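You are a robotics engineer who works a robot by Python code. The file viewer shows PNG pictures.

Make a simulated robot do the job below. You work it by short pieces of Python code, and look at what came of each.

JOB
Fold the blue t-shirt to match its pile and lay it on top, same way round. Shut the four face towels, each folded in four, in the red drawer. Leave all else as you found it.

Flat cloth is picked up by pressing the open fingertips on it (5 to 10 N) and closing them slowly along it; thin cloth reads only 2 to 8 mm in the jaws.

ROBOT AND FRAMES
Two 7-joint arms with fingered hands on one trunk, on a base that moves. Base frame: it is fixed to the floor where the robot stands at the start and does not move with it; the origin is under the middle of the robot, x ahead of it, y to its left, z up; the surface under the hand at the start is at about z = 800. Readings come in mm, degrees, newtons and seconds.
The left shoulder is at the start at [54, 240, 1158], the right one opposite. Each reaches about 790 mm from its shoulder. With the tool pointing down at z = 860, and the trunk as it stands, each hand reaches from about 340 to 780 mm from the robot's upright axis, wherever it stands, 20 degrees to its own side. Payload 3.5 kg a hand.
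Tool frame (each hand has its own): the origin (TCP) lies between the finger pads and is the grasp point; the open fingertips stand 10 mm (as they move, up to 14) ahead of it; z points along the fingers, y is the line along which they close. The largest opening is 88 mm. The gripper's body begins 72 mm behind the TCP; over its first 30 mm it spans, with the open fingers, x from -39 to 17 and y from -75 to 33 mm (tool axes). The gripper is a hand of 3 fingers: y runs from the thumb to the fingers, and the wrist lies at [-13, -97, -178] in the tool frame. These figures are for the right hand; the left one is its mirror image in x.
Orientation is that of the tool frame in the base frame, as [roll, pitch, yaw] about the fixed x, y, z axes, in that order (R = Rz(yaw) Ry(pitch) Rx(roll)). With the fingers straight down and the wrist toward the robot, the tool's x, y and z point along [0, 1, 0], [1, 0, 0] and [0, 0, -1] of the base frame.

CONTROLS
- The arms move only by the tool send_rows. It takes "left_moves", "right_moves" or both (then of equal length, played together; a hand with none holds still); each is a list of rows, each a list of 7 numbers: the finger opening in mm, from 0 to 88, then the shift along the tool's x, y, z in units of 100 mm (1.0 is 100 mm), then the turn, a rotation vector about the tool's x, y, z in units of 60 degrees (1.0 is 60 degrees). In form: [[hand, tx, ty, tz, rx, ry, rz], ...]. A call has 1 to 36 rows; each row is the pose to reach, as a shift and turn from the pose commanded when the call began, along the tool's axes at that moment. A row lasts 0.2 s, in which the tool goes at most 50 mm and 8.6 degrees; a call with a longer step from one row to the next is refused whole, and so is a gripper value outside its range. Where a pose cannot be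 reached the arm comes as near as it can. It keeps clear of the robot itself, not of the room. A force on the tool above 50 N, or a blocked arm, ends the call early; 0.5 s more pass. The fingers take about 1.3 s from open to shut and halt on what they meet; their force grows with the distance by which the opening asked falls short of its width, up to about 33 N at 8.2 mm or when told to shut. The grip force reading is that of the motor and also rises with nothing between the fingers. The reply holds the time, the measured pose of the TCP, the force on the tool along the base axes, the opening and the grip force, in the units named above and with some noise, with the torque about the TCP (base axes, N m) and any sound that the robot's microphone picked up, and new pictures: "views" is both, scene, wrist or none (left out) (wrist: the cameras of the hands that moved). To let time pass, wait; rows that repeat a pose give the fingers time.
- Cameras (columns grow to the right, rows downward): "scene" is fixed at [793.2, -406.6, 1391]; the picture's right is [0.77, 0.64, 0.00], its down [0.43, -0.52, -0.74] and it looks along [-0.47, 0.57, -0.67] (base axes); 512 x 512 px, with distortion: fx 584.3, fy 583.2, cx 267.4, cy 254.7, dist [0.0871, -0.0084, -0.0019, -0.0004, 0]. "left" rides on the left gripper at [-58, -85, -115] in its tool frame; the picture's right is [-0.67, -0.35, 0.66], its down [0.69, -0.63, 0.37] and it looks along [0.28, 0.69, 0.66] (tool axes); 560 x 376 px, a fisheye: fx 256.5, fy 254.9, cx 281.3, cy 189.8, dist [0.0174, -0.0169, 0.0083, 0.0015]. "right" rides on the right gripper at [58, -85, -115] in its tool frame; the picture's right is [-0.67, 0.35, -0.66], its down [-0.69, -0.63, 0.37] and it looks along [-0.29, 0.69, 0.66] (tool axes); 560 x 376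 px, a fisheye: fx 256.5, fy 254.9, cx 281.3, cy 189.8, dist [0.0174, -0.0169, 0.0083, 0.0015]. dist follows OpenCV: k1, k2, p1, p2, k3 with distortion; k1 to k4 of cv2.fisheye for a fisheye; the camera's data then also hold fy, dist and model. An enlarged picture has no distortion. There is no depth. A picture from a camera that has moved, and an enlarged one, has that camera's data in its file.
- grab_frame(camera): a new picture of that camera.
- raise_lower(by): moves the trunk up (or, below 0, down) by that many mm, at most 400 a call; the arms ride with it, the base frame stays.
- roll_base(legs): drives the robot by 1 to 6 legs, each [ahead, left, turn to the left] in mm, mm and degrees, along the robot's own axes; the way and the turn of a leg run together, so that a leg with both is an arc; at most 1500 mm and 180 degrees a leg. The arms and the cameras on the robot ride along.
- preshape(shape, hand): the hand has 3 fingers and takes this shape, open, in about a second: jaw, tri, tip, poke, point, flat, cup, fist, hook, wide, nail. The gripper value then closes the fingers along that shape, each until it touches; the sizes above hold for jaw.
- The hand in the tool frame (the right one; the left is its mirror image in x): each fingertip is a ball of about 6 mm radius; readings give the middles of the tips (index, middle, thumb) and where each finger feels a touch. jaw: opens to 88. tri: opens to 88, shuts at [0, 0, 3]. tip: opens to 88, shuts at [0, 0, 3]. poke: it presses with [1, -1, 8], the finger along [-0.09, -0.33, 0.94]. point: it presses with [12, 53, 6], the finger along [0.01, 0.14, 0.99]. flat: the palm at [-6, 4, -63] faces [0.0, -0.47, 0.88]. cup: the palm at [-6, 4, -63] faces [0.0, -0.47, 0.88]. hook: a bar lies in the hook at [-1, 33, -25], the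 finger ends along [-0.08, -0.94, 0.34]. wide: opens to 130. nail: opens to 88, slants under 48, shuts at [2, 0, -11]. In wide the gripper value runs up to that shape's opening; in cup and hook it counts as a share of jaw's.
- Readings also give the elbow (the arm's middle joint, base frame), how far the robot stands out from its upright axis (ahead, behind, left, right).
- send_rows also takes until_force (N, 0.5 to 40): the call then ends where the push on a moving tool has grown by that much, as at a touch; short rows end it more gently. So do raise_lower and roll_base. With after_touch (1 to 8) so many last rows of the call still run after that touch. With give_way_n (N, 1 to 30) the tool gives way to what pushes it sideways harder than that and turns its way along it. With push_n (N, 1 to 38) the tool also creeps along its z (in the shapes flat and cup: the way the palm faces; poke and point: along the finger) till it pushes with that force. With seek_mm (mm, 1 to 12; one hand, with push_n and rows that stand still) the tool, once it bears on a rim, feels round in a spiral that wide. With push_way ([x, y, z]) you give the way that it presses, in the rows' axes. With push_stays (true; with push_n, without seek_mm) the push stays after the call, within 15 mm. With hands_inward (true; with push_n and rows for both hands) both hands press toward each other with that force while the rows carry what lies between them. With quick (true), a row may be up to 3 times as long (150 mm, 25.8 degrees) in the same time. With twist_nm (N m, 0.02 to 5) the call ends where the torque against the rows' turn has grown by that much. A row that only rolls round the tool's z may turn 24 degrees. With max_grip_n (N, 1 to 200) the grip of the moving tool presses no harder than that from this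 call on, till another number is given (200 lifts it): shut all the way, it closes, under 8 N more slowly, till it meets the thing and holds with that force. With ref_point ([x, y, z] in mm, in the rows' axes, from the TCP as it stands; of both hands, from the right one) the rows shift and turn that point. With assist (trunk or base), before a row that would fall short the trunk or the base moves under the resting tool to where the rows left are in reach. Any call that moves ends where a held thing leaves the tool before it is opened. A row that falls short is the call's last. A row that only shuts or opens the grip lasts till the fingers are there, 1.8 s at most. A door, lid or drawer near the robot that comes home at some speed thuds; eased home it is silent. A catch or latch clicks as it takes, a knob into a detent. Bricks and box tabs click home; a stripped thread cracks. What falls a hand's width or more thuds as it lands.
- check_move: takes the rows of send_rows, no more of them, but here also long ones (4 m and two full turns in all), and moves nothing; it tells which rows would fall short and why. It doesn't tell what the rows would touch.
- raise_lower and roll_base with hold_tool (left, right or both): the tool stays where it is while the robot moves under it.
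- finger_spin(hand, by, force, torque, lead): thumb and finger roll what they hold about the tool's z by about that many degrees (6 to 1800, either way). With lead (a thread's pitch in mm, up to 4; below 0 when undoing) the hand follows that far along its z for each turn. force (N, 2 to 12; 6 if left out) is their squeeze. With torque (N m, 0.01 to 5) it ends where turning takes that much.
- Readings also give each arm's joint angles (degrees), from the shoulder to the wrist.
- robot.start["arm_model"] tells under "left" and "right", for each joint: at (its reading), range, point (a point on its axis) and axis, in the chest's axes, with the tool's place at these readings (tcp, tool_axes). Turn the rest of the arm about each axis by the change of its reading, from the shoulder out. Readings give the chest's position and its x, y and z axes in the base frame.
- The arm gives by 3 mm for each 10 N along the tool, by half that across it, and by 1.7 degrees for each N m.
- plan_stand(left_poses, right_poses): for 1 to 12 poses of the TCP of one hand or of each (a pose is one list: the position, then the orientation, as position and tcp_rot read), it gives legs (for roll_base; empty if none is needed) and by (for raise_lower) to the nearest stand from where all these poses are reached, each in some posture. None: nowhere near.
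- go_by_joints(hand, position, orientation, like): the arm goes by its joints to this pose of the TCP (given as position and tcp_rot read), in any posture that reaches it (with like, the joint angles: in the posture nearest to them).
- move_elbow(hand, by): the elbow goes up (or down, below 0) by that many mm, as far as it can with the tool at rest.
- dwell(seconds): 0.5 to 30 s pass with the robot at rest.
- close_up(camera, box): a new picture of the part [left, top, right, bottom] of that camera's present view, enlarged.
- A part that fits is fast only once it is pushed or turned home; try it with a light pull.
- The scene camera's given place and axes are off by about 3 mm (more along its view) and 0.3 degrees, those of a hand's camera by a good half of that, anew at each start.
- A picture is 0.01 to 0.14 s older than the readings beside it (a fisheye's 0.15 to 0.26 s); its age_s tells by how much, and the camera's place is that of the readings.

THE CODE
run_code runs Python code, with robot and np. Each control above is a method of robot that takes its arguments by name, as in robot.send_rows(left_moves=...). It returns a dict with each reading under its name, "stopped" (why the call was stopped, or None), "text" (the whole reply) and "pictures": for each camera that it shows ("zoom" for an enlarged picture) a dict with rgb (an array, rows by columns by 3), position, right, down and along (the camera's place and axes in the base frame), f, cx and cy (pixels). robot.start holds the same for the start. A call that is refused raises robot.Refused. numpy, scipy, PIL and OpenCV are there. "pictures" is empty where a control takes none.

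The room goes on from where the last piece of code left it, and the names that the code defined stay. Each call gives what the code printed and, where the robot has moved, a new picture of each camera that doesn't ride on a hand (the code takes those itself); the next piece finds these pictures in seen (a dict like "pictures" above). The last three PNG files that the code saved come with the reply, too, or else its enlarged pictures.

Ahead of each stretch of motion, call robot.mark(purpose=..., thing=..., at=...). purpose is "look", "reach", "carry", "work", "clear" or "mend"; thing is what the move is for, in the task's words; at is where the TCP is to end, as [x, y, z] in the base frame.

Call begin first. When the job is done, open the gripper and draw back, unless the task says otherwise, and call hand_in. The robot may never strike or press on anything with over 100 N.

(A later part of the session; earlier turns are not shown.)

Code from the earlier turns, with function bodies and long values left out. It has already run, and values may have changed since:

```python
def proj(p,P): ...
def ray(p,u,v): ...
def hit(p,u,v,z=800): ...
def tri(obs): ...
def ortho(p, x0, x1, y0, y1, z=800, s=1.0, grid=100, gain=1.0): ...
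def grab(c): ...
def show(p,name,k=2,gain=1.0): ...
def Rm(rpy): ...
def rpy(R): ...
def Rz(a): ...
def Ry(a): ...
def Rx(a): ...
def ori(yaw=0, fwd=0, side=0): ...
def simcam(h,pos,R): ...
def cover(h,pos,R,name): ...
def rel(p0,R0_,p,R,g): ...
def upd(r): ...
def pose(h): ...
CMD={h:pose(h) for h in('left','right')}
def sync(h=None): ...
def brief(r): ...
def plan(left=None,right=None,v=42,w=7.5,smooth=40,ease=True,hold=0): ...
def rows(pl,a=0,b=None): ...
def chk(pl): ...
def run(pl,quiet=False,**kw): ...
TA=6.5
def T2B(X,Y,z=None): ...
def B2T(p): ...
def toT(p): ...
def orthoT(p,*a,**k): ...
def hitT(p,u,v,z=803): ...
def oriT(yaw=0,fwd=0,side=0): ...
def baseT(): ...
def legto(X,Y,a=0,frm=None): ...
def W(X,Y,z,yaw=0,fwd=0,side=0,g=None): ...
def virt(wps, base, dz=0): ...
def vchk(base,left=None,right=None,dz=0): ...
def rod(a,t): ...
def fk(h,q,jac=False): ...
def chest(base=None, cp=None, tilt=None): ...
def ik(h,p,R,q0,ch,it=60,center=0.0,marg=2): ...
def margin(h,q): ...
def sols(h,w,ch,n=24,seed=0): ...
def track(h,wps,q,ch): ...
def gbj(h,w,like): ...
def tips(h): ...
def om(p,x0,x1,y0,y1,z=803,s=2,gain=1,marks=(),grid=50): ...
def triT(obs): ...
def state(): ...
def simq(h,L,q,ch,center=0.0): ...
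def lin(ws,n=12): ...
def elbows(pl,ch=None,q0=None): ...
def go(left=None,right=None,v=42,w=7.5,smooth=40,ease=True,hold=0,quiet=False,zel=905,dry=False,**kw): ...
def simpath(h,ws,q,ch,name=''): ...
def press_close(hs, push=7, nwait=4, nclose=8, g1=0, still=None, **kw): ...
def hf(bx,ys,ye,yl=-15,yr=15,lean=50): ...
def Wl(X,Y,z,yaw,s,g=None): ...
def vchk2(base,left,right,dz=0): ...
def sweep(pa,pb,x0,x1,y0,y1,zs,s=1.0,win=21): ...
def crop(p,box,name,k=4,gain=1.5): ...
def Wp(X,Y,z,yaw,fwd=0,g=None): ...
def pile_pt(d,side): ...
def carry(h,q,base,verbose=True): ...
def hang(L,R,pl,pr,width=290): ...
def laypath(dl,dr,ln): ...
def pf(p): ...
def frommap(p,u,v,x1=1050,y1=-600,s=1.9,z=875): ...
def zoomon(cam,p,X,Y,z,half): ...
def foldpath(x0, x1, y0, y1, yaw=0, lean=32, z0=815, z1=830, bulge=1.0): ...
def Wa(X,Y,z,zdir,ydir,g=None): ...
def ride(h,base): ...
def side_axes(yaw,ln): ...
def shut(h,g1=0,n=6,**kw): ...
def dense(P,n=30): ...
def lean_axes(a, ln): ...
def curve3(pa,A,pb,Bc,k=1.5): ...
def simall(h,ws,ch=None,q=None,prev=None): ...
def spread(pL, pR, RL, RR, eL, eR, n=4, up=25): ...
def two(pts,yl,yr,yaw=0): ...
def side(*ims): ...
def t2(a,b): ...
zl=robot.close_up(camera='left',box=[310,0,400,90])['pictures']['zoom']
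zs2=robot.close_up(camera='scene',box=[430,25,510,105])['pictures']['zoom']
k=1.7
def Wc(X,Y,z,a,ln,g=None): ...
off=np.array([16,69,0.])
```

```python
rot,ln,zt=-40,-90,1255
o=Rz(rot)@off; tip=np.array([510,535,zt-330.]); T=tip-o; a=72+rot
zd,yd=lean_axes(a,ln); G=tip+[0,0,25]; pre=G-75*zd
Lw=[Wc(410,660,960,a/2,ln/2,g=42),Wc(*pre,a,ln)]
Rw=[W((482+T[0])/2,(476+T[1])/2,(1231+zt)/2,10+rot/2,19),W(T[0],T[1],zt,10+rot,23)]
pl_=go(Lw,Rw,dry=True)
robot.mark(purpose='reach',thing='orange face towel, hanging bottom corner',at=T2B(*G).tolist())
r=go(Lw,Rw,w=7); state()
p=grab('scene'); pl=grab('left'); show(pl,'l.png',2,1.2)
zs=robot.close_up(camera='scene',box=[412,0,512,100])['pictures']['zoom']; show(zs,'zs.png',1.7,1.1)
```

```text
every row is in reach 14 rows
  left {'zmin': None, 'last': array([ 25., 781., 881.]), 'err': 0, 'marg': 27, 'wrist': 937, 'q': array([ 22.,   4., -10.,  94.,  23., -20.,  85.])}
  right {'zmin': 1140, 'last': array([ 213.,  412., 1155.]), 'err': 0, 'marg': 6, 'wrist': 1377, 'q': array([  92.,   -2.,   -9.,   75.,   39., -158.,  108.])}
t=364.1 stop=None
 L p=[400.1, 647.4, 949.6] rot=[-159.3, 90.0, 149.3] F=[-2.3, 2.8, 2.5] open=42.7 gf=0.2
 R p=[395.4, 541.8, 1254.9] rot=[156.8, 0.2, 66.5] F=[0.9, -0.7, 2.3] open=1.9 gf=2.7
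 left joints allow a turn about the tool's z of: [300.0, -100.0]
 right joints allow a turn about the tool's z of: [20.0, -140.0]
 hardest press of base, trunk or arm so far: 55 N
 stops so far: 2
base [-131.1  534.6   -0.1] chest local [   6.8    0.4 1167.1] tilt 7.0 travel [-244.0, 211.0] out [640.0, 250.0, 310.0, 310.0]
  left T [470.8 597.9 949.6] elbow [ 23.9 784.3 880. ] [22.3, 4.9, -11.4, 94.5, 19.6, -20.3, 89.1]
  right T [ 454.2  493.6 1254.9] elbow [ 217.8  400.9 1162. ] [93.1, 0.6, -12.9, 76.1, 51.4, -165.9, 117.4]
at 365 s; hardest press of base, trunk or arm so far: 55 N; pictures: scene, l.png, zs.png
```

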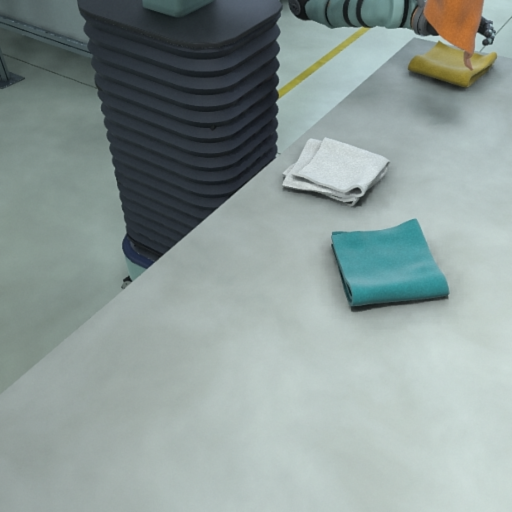

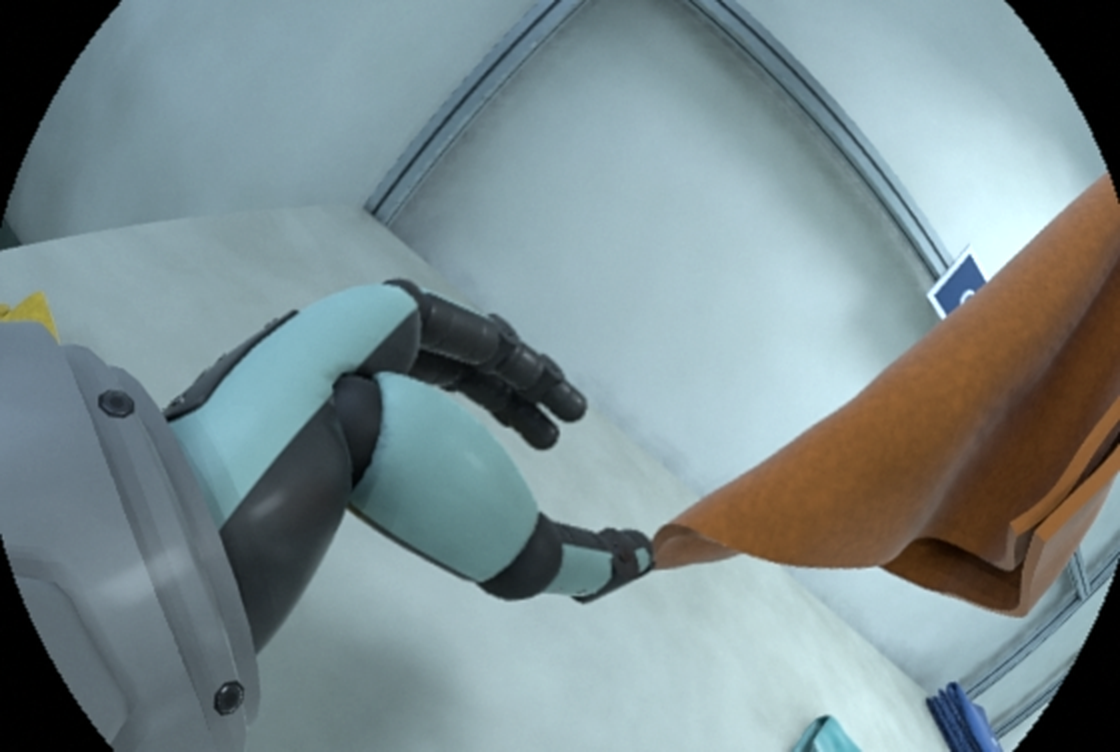

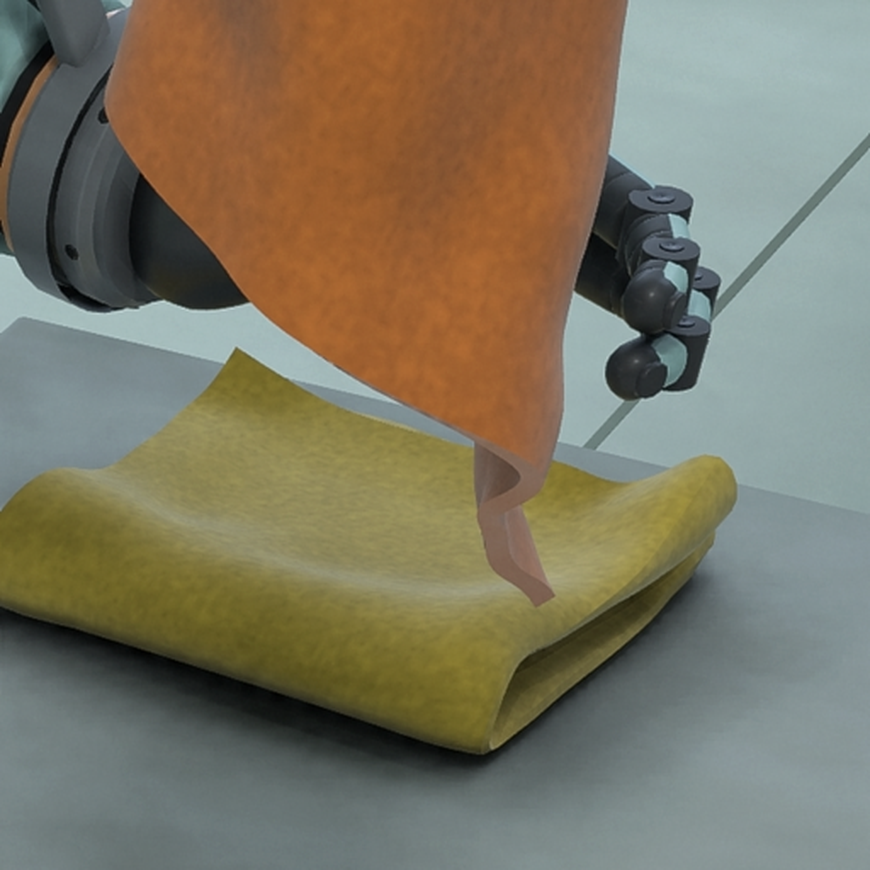

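```python
zs=robot.close_up(camera='scene',box=[432,10,512,90])['pictures']['zoom']; show(zs,'zs.png',1.7,1.1)
zl=robot.close_up(camera='left',box=[300,215,420,335])['pictures']['zoom']; show(zl,'zl.png',1.7,1.3)
pr=grab('right'); show(pr,'r.png',2,1.6)
```

```text
at 367 s; hardest press of base, trunk or arm so far: 55 N; pictures: zs.png, zl.png, r.png
```

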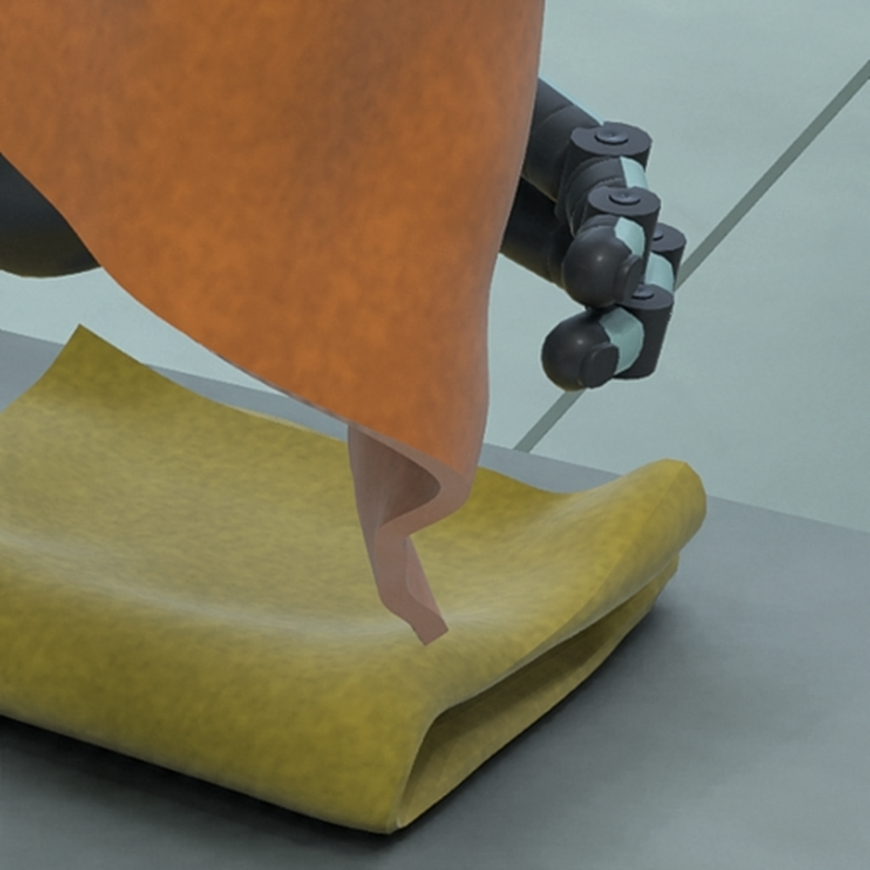

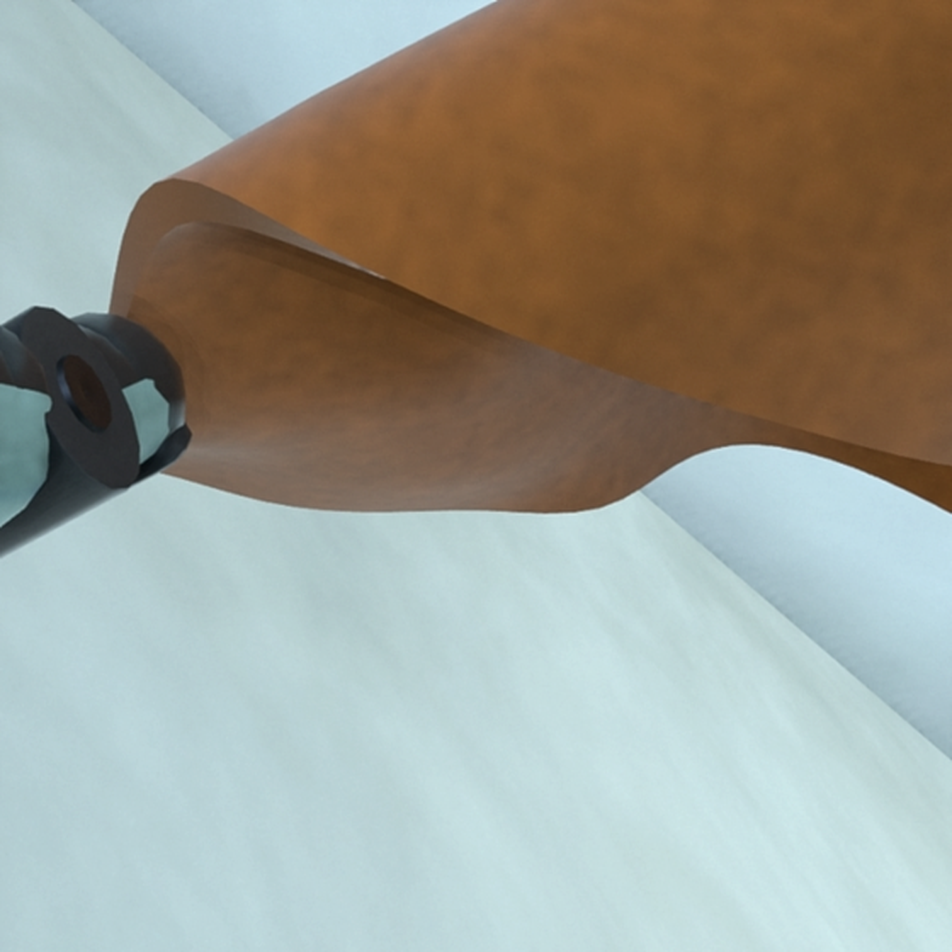

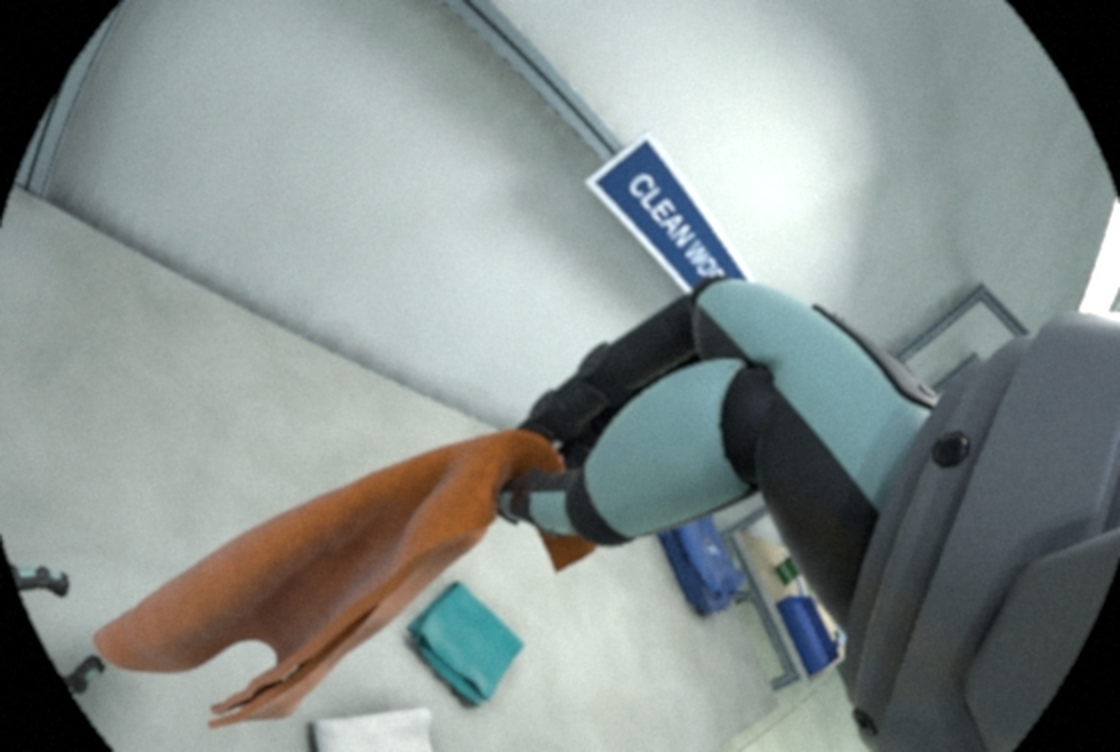

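```python
eb=[(0,400),(100,450),(165,475),(260,499),(350,512),(450,510),(560,513),(610,505),(645,488),(690,455),(740,444),(820,455),(950,510)]
e=curve3(zs,[(437,637),(400,605),(392,570),(395,535),(425,517),(455,495),(440,462),(400,445),(350,423),(280,390)],zl,eb,k=1.7)
print('ray of tip',[hitT(zs,437/k,637/k,z) for z in (915,925,935,945)])
print('turn of edge a',[hitT(zl,165/k,195/k,z) for z in (930,940,950,960)], B2T(zl['position']))
print('fingertips seen',triT([(zs,603/k,265/k),(pl,568/2,403/2)]),np.round(tips('left'),1))
```

```text
(437, 637) (array([514.6, 473.9, 954.3]), [0.0, 0.0])
(400, 605) (array([487.5, 559.1, 919.7]), [0.0, 0.0])
(392, 570) (array([502.8, 485.7, 957.5]), [0.0, 0.0])
(395, 535) (array([501.7, 486.7, 962.5]), [0.0, 0.0])
(425, 517) (array([507.7, 477.7, 970.2]), [0.0, 0.0])
(455, 495) (array([512.3, 466.9, 977.1]), [2.3, 2.3])
(440, 462) (array([507.3, 472.4, 978.6]), [2.8, 2.8])
(400, 445) (array([500.6, 478. , 978.7]), [1.3, 1.3])
(350, 423) (array([488.2, 498.5, 972.7]), [0.0, 0.0])
(280, 390) (array([471.6, 516.5, 967.6]), [0.0, 0.0])
ray of tip [array([494.1, 561.1, 915. ]), array([499.3, 539. , 925. ]), array([504.6, 516.8, 935. ]), array([509.8, 494.6, 945. ])]
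turn of edge a [array([546.8, 538.1, 930. ]), array([519.8, 552.5, 940. ]), array([492.8, 566.9, 950. ]), array([465.8, 581.3, 960. ])] [ 337.2  649.9 1007.6]
fingertips seen (array([493. , 612.7, 957.6]), [2.3, 2.3]) [[495.  610.2 954.6]
 [495.2 609.2 940.5]
 [448.2 581.3 949.4]]
at 367 s; hardest press of base, trunk or arm so far: 55 N; pictures: none, as the robot has not moved
```

```python
state()
Lw=[Wc(485,572,935,26,-93),Wc(497,538,946,22,-94)]
robot.mark(purpose='reach',thing='orange face towel, hanging bottom corner',at=T2B(497,538,946).tolist())
r=go(Lw,None,v=22,smooth=20); print(np.round(tips('left'),1))
zs=robot.close_up(camera='scene',box=[432,10,512,90])['pictures']['zoom']; show(zs,'zs.png',1.7,1.1)
pl=grab('left'); zl=zoomon('left',pl,497,538,946,80); show(zl,'zl.png',1.7,1.3)
```

```text
base [-131.1  534.6   -0.1] chest local [   6.8    0.4 1167.1] tilt 7.0 travel [-244.0, 211.0] out [640.0, 250.0, 310.0, 310.0]
  left T [470.8 597.9 949.6] elbow [ 23.9 784.3 880. ] [22.3, 4.9, -11.4, 94.5, 19.6, -20.3, 89.1]
  right T [ 454.2  493.6 1254.9] elbow [ 217.8  400.9 1162. ] [93.1, 0.6, -12.9, 76.1, 51.4, -165.9, 117.4]
t=368.8 stop=None
 L p=[433.4, 590.2, 945.5] rot=[-1.4, 85.7, -62.9] F=[-2.8, 3.4, 2.6] open=42.7 gf=0.0
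 R p=[395.5, 541.7, 1254.9] rot=[156.8, 0.2, 66.5] F=[0.3, -0.8, 2.5] open=0.5 gf=0.7
 left joints allow a turn about the tool's z of: [70.0, -140.0]
 hardest press of base, trunk or arm so far: 55 N
 stops so far: 2
[[523.3 545.5 950.6]
 [523.6 543.5 936.6]
 [472.3 524.9 945.5]]
at 369 s; hardest press of base, trunk or arm so far: 55 N; pictures: scene, zs.png, zl.png
```

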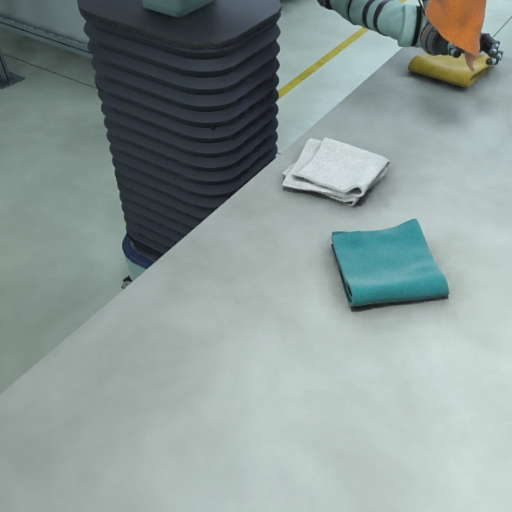

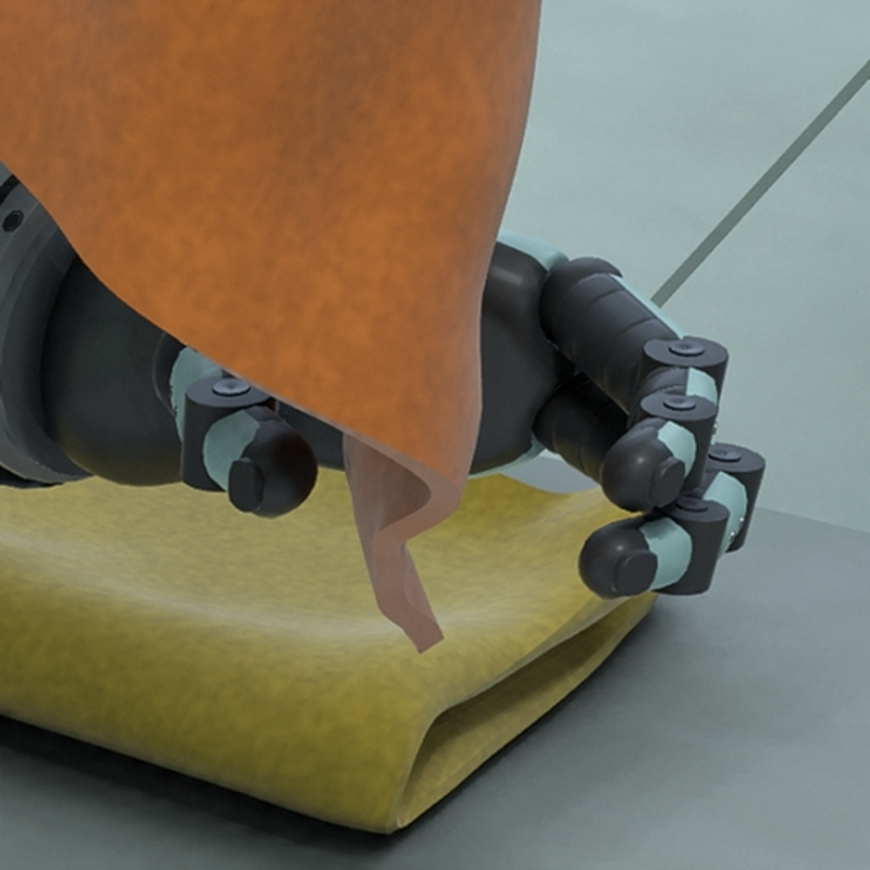

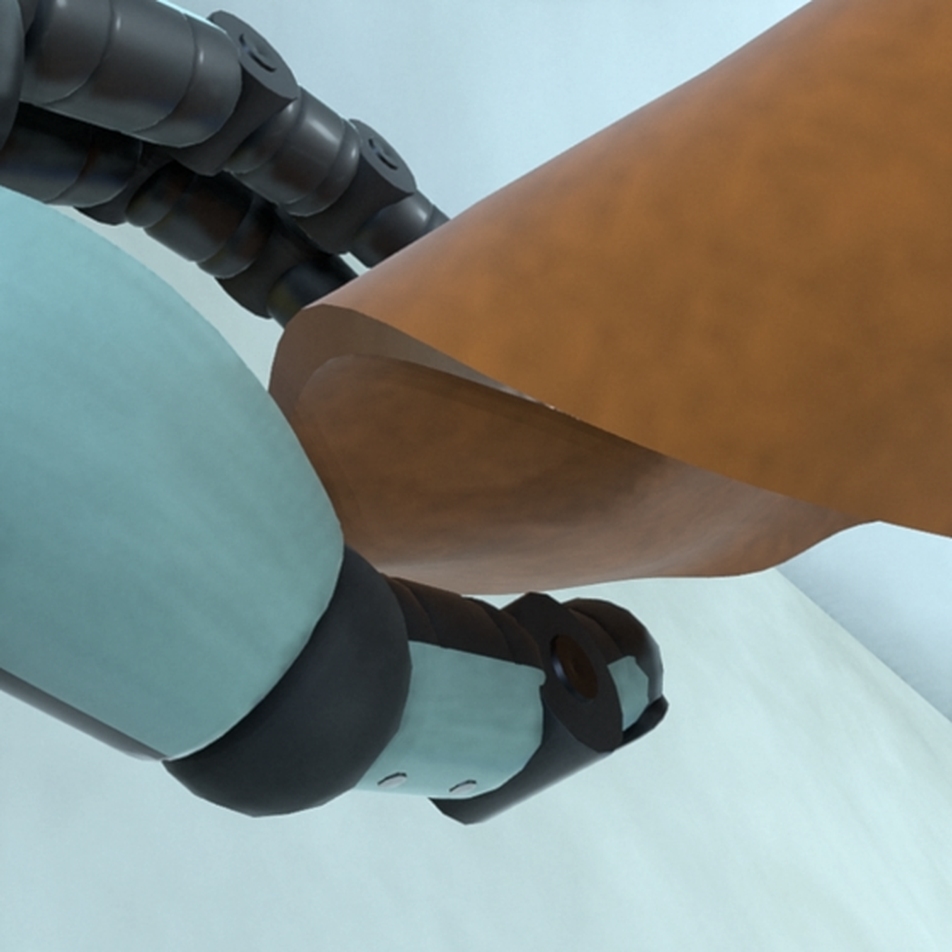

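```python
print([hitT(zl,315/k,322/k,z) for z in (935,940,945,950,955,960)])
print('old ray',[(546.8,538.1,930),(519.8,552.5,940),(492.8,566.9,950),(465.8,581.3,960)])
print('edge b',[hitT(zl,500/k,594/k,z) for z in (925,935,945,955)],[hitT(zl,385/k,577/k,z) for z in (925,935,945,955)])
print('scene tip',[hitT(zs,432/k,645/k,z) for z in (915,925,935)])
for nm,t,px in zip('imt',tips('left'),((642,468),(617,558),(272,470))): print(nm,np.round(t,1),np.round(np.array(proj(zs,T2B(*t))[:2])*k),px)
```

```text
[array([522.4, 549.7, 935. ]), array([510.2, 555.2, 940. ]), array([497.9, 560.6, 945. ]), array([485.6, 566.1, 950. ]), array([473.4, 571.5, 955. ]), array([461.1, 577. , 960. ])]
old ray [(546.8, 538.1, 930), (519.8, 552.5, 940), (492.8, 566.9, 950), (465.8, 581.3, 960)]
edge b [array([513.9, 505.4, 925. ]), array([494.1, 521. , 935. ]), array([474.2, 536.7, 945. ]), array([454.4, 552.3, 955. ])] [array([499.2, 529.3, 925. ]), array([481.5, 541.6, 935. ]), array([463.7, 553.8, 945. ]), array([446. , 566.1, 955. ])]
scene tip [array([494.4, 557.8, 915. ]), array([499.6, 535.7, 925. ]), array([504.8, 513.6, 935. ])]
i [523.3 545.5 950.6] [635. 505.] (642, 468)
m [523.6 543.5 936.6] [611. 595.] (617, 558)
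t [472.3 524.9 945.5] [272. 508.] (272, 470)
at 369 s; hardest press of base, trunk or arm so far: 55 N; pictures: none, as the robot has not moved
```

```python
r=shut('left',2,5,max_grip_n=12)
zs=robot.close_up(camera='scene',box=[432,10,512,90])['pictures']['zoom']; show(zs,'zs.png',1.5,1.1)
pl=grab('left'); zl=zoomon('left',pl,497,538,946,80); show(zl,'zl.png',1.5,1.3)
pL=B2T(CMD['left'][0]); pR=B2T(CMD['right'][0]); print(pL,pR,np.linalg.norm(pL-pR))
```

```text
t=373.9 stop=None
 L p=[433.9, 590.3, 945.6] rot=[-2.8, 85.8, -64.3] F=[-1.7, 2.4, 1.8] open=9.4 gf=11.9
 R p=[395.5, 541.8, 1254.9] rot=[156.8, 0.2, 66.5] F=[-1.0, -0.4, 3.4] open=0.5 gf=0.2
 left joints allow a turn about the tool's z of: [70.0, -140.0]
 hardest press of base, trunk or arm so far: 55 N
 stops so far: 2
[[-5.1, 7.4, 2.3], [8.9, 8.5, 2.2], [-1.1, -5.0, 0.9]]
[497. 538. 946.] [ 454.2  493.6 1254.9] 315.0031103182822
at 374 s; hardest press of base, trunk or arm so far: 55 N; pictures: scene, zs.png, zl.png
```

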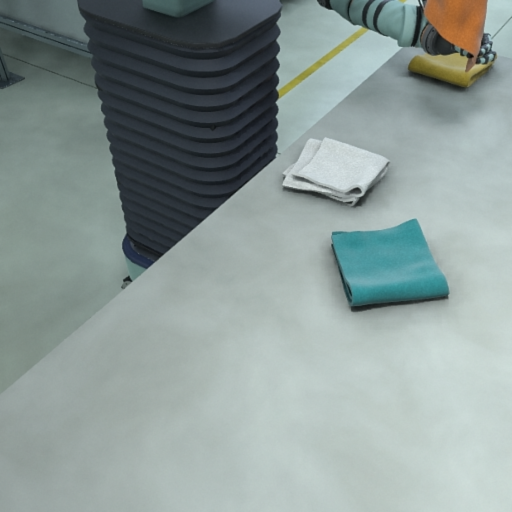

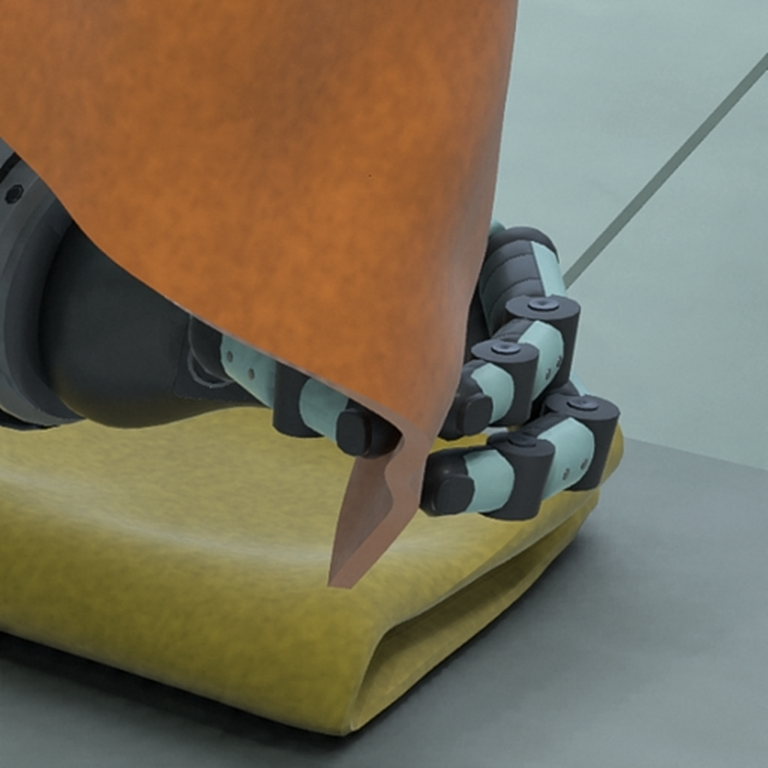

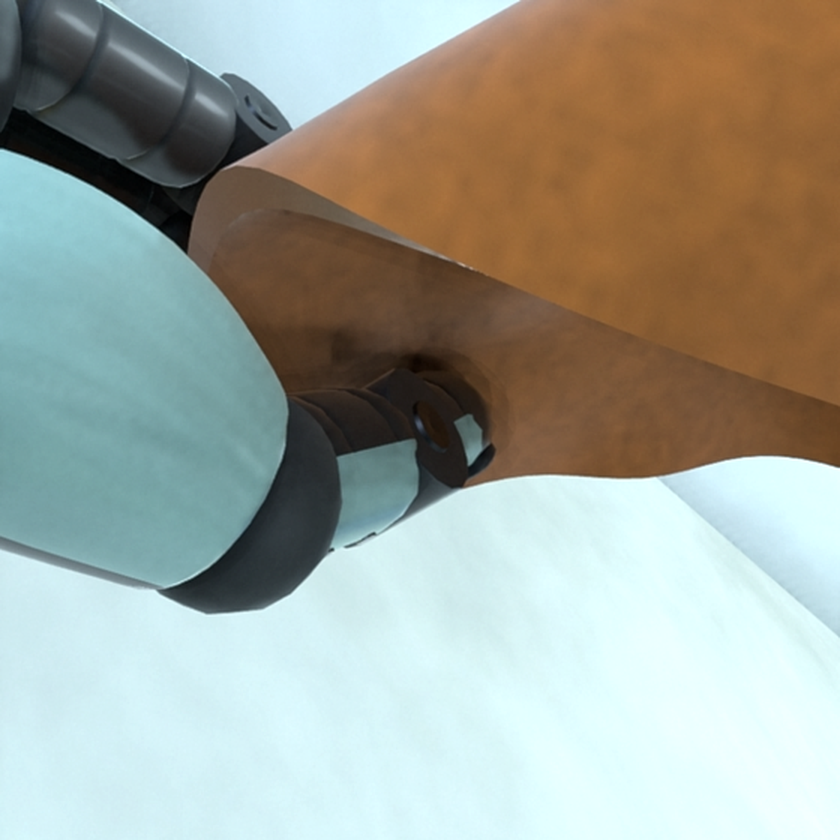

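```python
Lw=[Wc(495,570,1010,15,-70),Wc(490,590,1110,5,-35),W(490,570,1172,0,15)]
Rw=[W(452,380,1220,-10,18),W(455,325,1125,5,10),Wc(475,435,955,5,45)]
pl_=go(Lw,Rw,dry=True)
robot.mark(purpose='work',thing='orange face towel, handed over to hang from one corner',at=T2B(490,570,1172).tolist())
r=go(Lw,Rw,v=36,w=7,quiet=True)
robot.mark(purpose='clear',thing='orange face towel',at=T2B(440,385,985).tolist())
r=go(None,[Wc(475,432,957,5,45,g=40),Wc(440,385,985,6,52,g=42)],v=26,smooth=8); state()
p=grab('scene'); pl=grab('left'); pr=grab('right'); show(pl,'l.png',2,1.2); show(pr,'r.png',2,1.6)
zs=robot.close_up(camera='scene',box=[362,0,512,150])['pictures']['zoom']; show(zs,'zs.png',1.7,1.1)
```

```text
every row is in reach 16 rows
  left {'zmin': 1038, 'last': array([ 231.,  822., 1214.]), 'err': 0, 'marg': 37, 'wrist': 940, 'q': array([  96.,   35.,  -53.,   84.,   78., -107.,   95.])}
  right {'zmin': 1006, 'last': array([132., 286., 946.]), 'err': 0, 'marg': 2, 'wrist': 1072, 'q': array([ 45.,   7.,  10.,  85.,  69., -95.,  49.])}
t=381.2 stop=None
 L p=[423.3, 620.9, 1171.5] rot=[165.0, 0.1, 96.6] F=[0.3, 0.1, -0.1] open=7.7 gf=12.4
 R p=[393.4, 431.8, 984.3] rot=[-179.8, -51.8, 102.7] F=[0.5, 3.1, -0.9] open=39.6 gf=0.1
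 right joints allow a turn about the tool's z of: [120.0, -100.0]
 hardest press of base, trunk or arm so far: 55 N
 stops so far: 2
base [-131.1  534.6   -0.1] chest local [   7.    -0.9 1167.8] tilt 7.0 travel [-244.0, 211.0] out [660.0, 250.0, 360.0, 380.0]
  left T [ 490.9  569.  1171.5] elbow [ 229.7  823.3 1216. ] [96.1, 35.5, -52.5, 84.6, 78.7, -107.4, 95.7]
  right T [439.8 384.5 984.3] elbow [109. 215. 941.] [38.7, 19.5, 7.8, 93.6, 87.7, -95.1, 55.9]
at 382 s; hardest press of base, trunk or arm so far: 55 N; pictures: scene, l.png, r.png, zs.png
```

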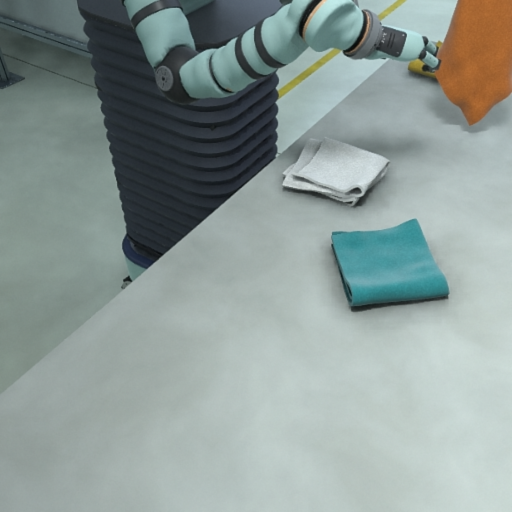

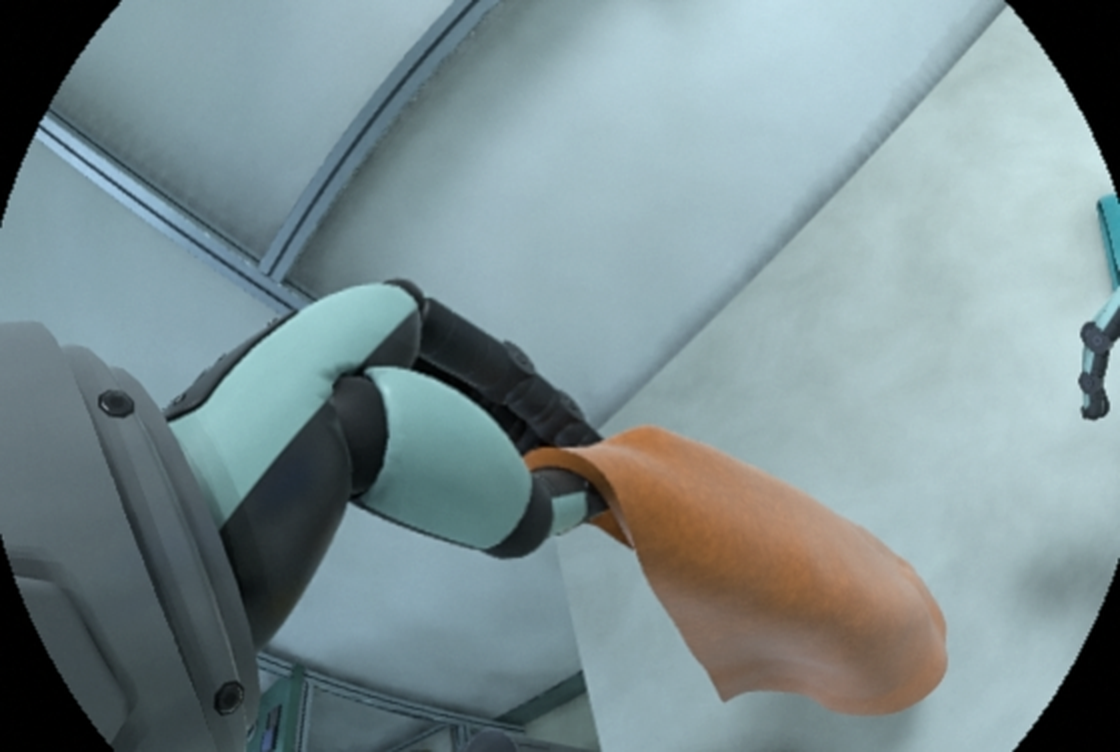

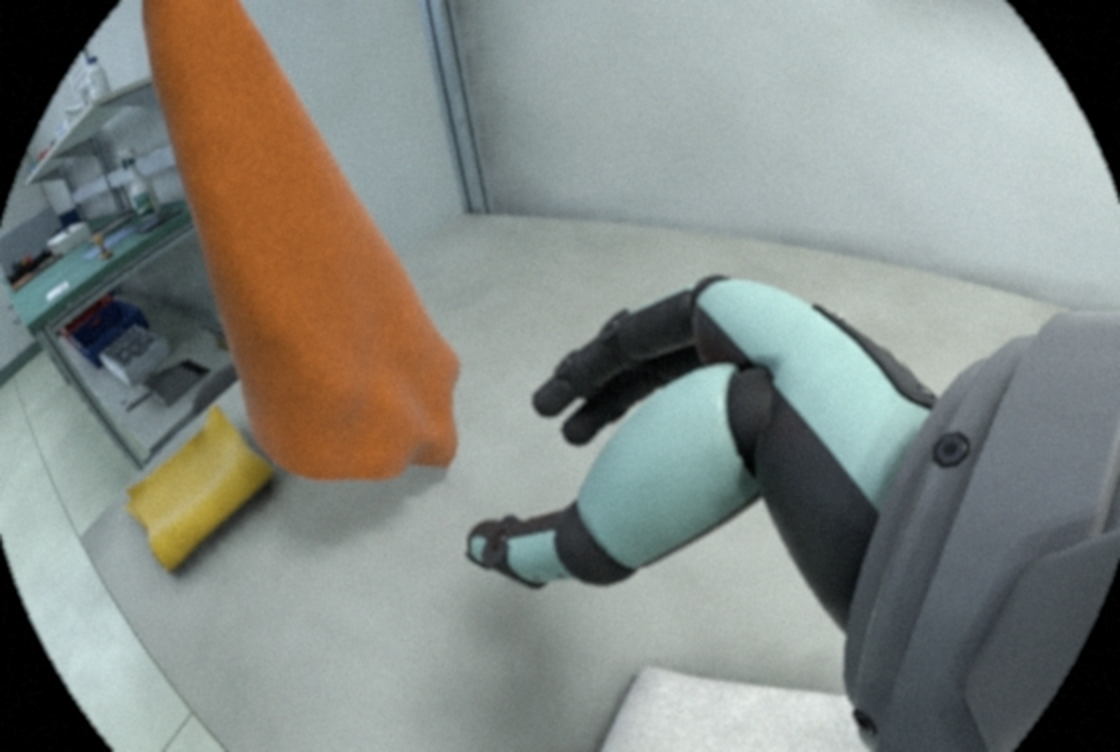

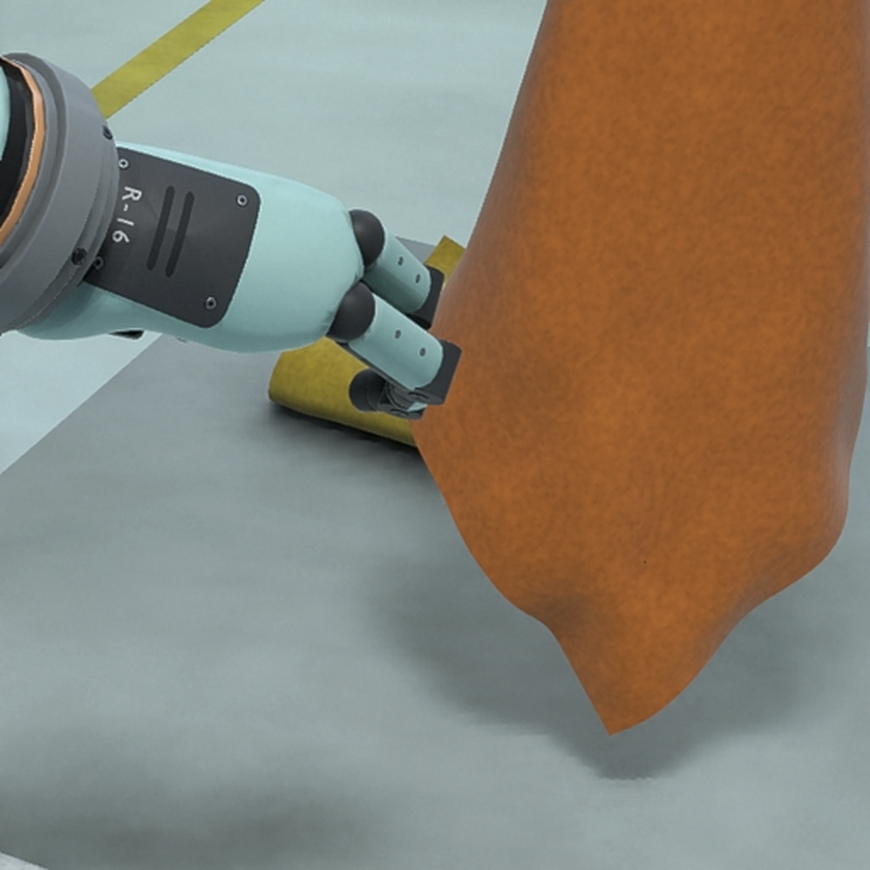

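```python
G=B2T(CMD['left'][0])
for z in (900,915,930,945,960):
    c=hitT(pl,722/2,702/2,z); print(c,np.linalg.norm(c-G).round())
print('lower edge',[hitT(pl,u/2,v/2,z) for u,v,z in ((760,692,920),(800,700,905),(860,713,890),(925,690,860))])
print('edge a',[hitT(pl,u/2,v/2,z) for u,v,z in ((637,560,1130),(670,620,1050),(700,665,980))])
print('tip',triT([(zs,610/1.7,735/1.7),(pr,447/2,467/2)]))
def Wk(X,Y,z,yaw,fwd,s,g=None):
    # turned about the tool's own y by s: s>0 swings the fingers to the left
    p_,R_,_=W(X,Y,z,yaw,fwd); return (p_,R_@Ry(s),g)
print((Rz(-TA)@Wk(0,0,0,0,0,30)[1])[:,2])
for yaw,s,P in ((60,30,(500,600,1165)),(80,30,(500,620,1165)),(90,20,(480,630,1165)),(70,45,(500,620,1165)),(100,0,(480,630,1165))):
    print(yaw,s); pl_=go([Wk(*P,yaw,10,s)],None,dry=True)
```

```text
[504.3 689.1 900. ] 297.0
[499.1 681.7 915. ] 280.0
[493.9 674.3 930. ] 264.0
[488.7 666.8 945. ] 247.0
[483.5 659.4 960. ] 230.0
lower edge [array([489.1, 649.4, 920. ]), array([472.3, 630.9, 905. ]), array([443.2, 601.7, 890. ]), array([435. , 560.4, 860. ])]
edge a [array([ 486.3,  585.8, 1130. ]), array([ 505.9,  625.3, 1050. ]), array([506.5, 654.4, 980. ])]
tip (array([521.4, 535.2, 822.7]), [5.3, 5.3])
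[ 0.   0.5 -0.9]
60 30
left hand would fall short: row 8, 9, 10, 11 (row 8: the arm is stretched; short by 3.0 mm and 7.0 degrees; no clear posture reaches the last pose from here; it does with the base 141.0 mm ahead and -141.0 to the left; with assist the robot looks for a place from which the rows are in reach) 11 rows
  left {'zmin': 1220, 'last': array([ 172.,  595., 1266.]), 'err': 446, 'marg': 2, 'wrist': 1304, 'q': array([ 118.,  -12.,   41.,    4.,   -3., -159.,  128.])}
80 30
left hand would fall short: row 9, 10, 11, 12, 13, 14 (row 9: the arm is stretched; short by 4.0 mm and 9.0 degrees; no clear posture reaches the last pose from here; it does with the base 200.0 mm ahead and 0.0 to the left and the trunk moved by 150.0; with assist the robot looks for a place from which the rows are in reach) 14 rows
  left {'zmin': 1142, 'last': array([ 172.,  643., 1332.]), 'err': 330, 'marg': 2, 'wrist': 1061, 'q': array([ 135.,    8., -145.,   41.,  162., -122.,  132.])}
90 20
left hand would fall short: row 10, 11, 12, 13, 14 (row 10: the arm is stretched; short by 5.0 mm and 9.0 degrees; no clear posture reaches the last pose from here; it does with the base 200.0 mm ahead and 0.0 to the left; with assist the robot looks for a place from which the rows are in reach) 14 rows
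  left {'zmin': 1216, 'last': array([ 195.,  615., 1216.]), 'err': 432, 'marg': 2, 'wrist': 983, 'q': array([ 114.,   -3., -120.,   18.,  162., -162.,  140.])}
70 45
left hand would fall short: row 7, 8, 9, 10, 11, 12, 13 (row 7: the arm is stretched; short by 2.0 mm and 3.0 degrees; no clear posture reaches the last pose from here; it does with the base 141.0 mm ahead and -141.0 to the left; with assist the robot looks for a place from which the rows are in reach) 13 rows
  left {'zmin': 1115, 'last': array([ 220.,  770., 1286.]), 'err': 437, 'marg': 2, 'wrist': 1314, 'q': array([ 118.,   22.,  135.,    4.,  -84., -162.,  158.])}
100 0
left hand would fall short: row 12, 13, 14, 15 (row 12: the arm is stretched; short by 2.0 mm and 4.0 degrees; no clear posture reaches the last pose from here; it does with the base 100.0 mm ahead and 0.0 to the left; it does with the tool turned by [-14.0, -26.0, -4.0] degrees about the base axes; with assist the robot looks for a place from which the rows are in reach) 15 rows
  left {'zmin': 1217, 'last': array([ 143.,  570., 1289.]), 'err': 128, 'marg': 2, 'wrist': 1318, 'q': array([ 133.,  -17.,  114.,   47., -109., -120.,  127.])}
at 386 s; hardest press of base, trunk or arm so far: 55 N; pictures: scene
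```

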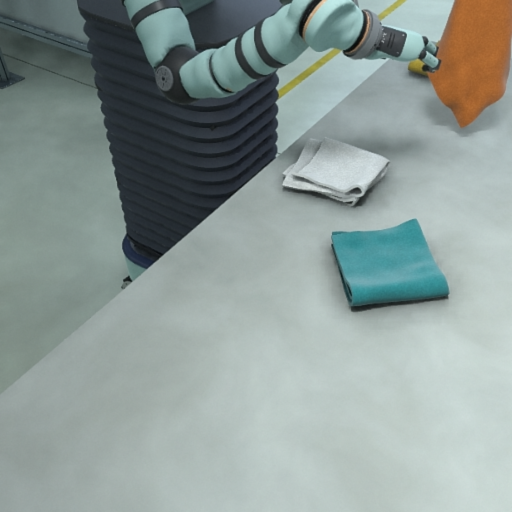

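```python
for yaw,fwd,P in ((-120,0,(390,560,1155)),(-135,0,(370,560,1155)),(-135,-10,(380,540,1155)),(-120,15,(380,540,1155)),(-150,0,(360,560,1155))):
    print(yaw,fwd,P); Lw=[W((490+P[0])/2,565,1180,yaw/2,(15+fwd)/2),W(P[0],P[1],1175,yaw,fwd),W(*P,yaw,fwd)]
    c=np.array(P)+Rz(yaw)@np.array([4,105,-242]); a=55+yaw+90
    zd,yd=lean_axes(a,55); print(' corner',c.round(),'a',a)
    pl_=go(Lw,[Wc(*(c+[0,0,15]-f*zd),a,55) for f in (90,50,-15)],dry=True)
```

```text
-120 0 (390, 560, 1155)
 corner [479. 504. 913.] a 25
every row is in reach 19 rows
  left {'zmin': 1189, 'last': array([ 236.,  783., 1207.]), 'err': 0, 'marg': 4, 'wrist': 1320, 'q': array([  96.,   27.,  -38.,   53.,  157., -135.,  -14.])}
  right {'zmin': 992, 'last': array([167., 299., 983.]), 'err': 0, 'marg': 30, 'wrist': 1011, 'q': array([ 54.,   7.,   4.,  55.,  90., -87.,  25.])}
-135 0 (370, 560, 1155)
 corner [441. 483. 913.] a 10
left hand would fall short: row 19, 20, 21 (row 19: joint 5 at its end (1 is at the shoulder); short by 6.0 mm and 10.0 degrees; another posture of the arm reaches the last pose; with assist the robot looks for a place from which the rows are in reach) 21 rows
  left {'zmin': 1172, 'last': array([ 237.,  752., 1172.]), 'err': 28, 'marg': 2, 'wrist': 1320, 'q': array([  91.,   18.,  -20.,   56.,  162., -162.,    1.])}
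  right {'zmin': None, 'last': array([101., 289., 921.]), 'err': 0, 'marg': 28, 'wrist': 1011, 'q': array([ 38.,   5.,   2.,  85.,  75., -82.,  44.])}
-135 -10 (380, 540, 1155)
 corner [451. 463. 913.] a 10
left hand would fall short: row 19 (row 19: joint 5 at its end (1 is at the shoulder); short by 2.0 mm and 3.0 degrees; another posture of the arm reaches the last pose; with assist the robot looks for a place from which the rows are in reach) 21 rows
  left {'zmin': 1197, 'last': array([ 233.,  745., 1228.]), 'err': 10, 'marg': 2, 'wrist': 1320, 'q': array([ 102.,   21.,  -43.,   49.,  162., -147.,  -17.])}
  right {'zmin': None, 'last': array([107., 280., 926.]), 'err': 0, 'marg': 30, 'wrist': 1011, 'q': array([ 39.,   7.,   4.,  82.,  78., -83.,  42.])}
-120 15 (380, 540, 1155)
 corner [469. 484. 913.] a 25
every row is in reach 19 rows
  left {'zmin': 1167, 'last': array([ 237.,  785., 1178.]), 'err': 0, 'marg': 2, 'wrist': 1302, 'q': array([  90.,   25.,  -31.,   53.,  159., -129.,  -17.])}
  right {'zmin': 998, 'last': array([157., 287., 972.]), 'err': 0, 'marg': 32, 'wrist': 1011, 'q': array([ 51.,   9.,   4.,  60.,  92., -90.,  28.])}
-150 0 (360, 560, 1155)
 corner [409. 467. 913.] a -5
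left hand would fall short: row 18, 19, 20, 21, 22, 23 (row 18: joint 5 at its end (1 is at the shoulder); short by 3.0 mm and 3.0 degrees; another posture of the arm reaches the last pose; with assist the robot looks for a place from which the rows are in reach) 23 rows
  left {'zmin': 1171, 'last': array([ 236.,  747., 1171.]), 'err': 58, 'marg': 2, 'wrist': 1319, 'q': array([  91.,   17.,  -23.,   58.,  162., -162.,  -10.])}
  right {'zmin': None, 'last': array([ 44., 295., 888.]), 'err': 0, 'marg': 25, 'wrist': 1011, 'q': array([ 26.,   2.,  -1., 103.,  58., -78.,  59.])}
at 389 s; hardest press of base, trunk or arm so far: 55 N; pictures: scene
```

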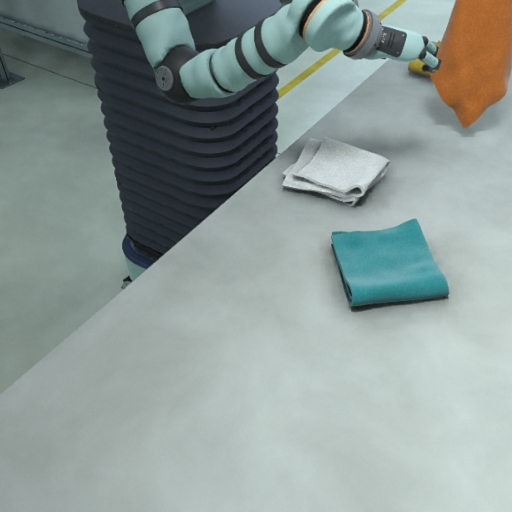

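```python
Lw=[W(440,566,1182,-58,10),W(385,565,1176,-115,5),W(385,565,1151,-115,5)]
Rw=[Wc(460,395,975,14,53),Wc(490,415,970,25,55),Wc(492,418,968,26,55)]
pl_=go(Lw,Rw,dry=True)
robot.mark(purpose='reach',thing='orange face towel, neighbouring corner',at=T2B(480,515,925).tolist())
r=go(Lw,Rw,v=22,w=7,smooth=15); state()
p=grab('scene'); pl=grab('left'); pr=grab('right'); show(pl,'l.png',2,1.2); show(pr,'r.png',2,1.6)
zs=robot.close_up(camera='scene',box=[362,0,512,150])['pictures']['zoom']; show(zs,'zs.png',1.7,1.1)
```

```text
every row is in reach 18 rows
  left {'zmin': 1183, 'last': array([ 235.,  807., 1188.]), 'err': 0, 'marg': 7, 'wrist': 1320, 'q': array([  91.,   30.,  -35.,   59.,  154., -128.,  -13.])}
  right {'zmin': 997, 'last': array([ 188.,  250., 1019.]), 'err': 0, 'marg': 41, 'wrist': 1060, 'q': array([  59.,   18.,    9.,   50.,  101., -100.,   27.])}
t=394.2 stop=None
 L p=[318.5, 605.5, 1150.9] rot=[175.2, 0.2, -18.5] F=[-2.8, 2.2, 1.2] open=7.7 gf=12.5
 R p=[442.2, 472.5, 968.5] rot=[179.7, -55.3, 122.5] F=[0.0, 0.9, -0.8] open=39.8 gf=0.0
 left joints allow a turn about the tool's z of: [10.0, -190.0]
 right joints allow a turn about the tool's z of: [90.0, -20.0]
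 hardest press of base, trunk or arm so far: 55 N
 stops so far: 2
base [-131.1  534.6   -0.1] chest local [   7.7   -0.7 1167.8] tilt 7.0 travel [-244.0, 211.0] out [690.0, 250.0, 350.0, 340.0]
  left T [ 385.   565.6 1150.9] elbow [ 233.2  809.8 1188. ] [90.9, 30.4, -35.3, 60.9, 154.4, -127.8, -12.0]
  right T [492.8 419.4 968.5] elbow [ 184.3  248.7 1016. ] [58.5, 18.0, 8.1, 52.5, 101.9, -99.7, 28.5]
at 395 s; hardest press of base, trunk or arm so far: 55 N; pictures: scene, l.png, r.png, zs.png
```

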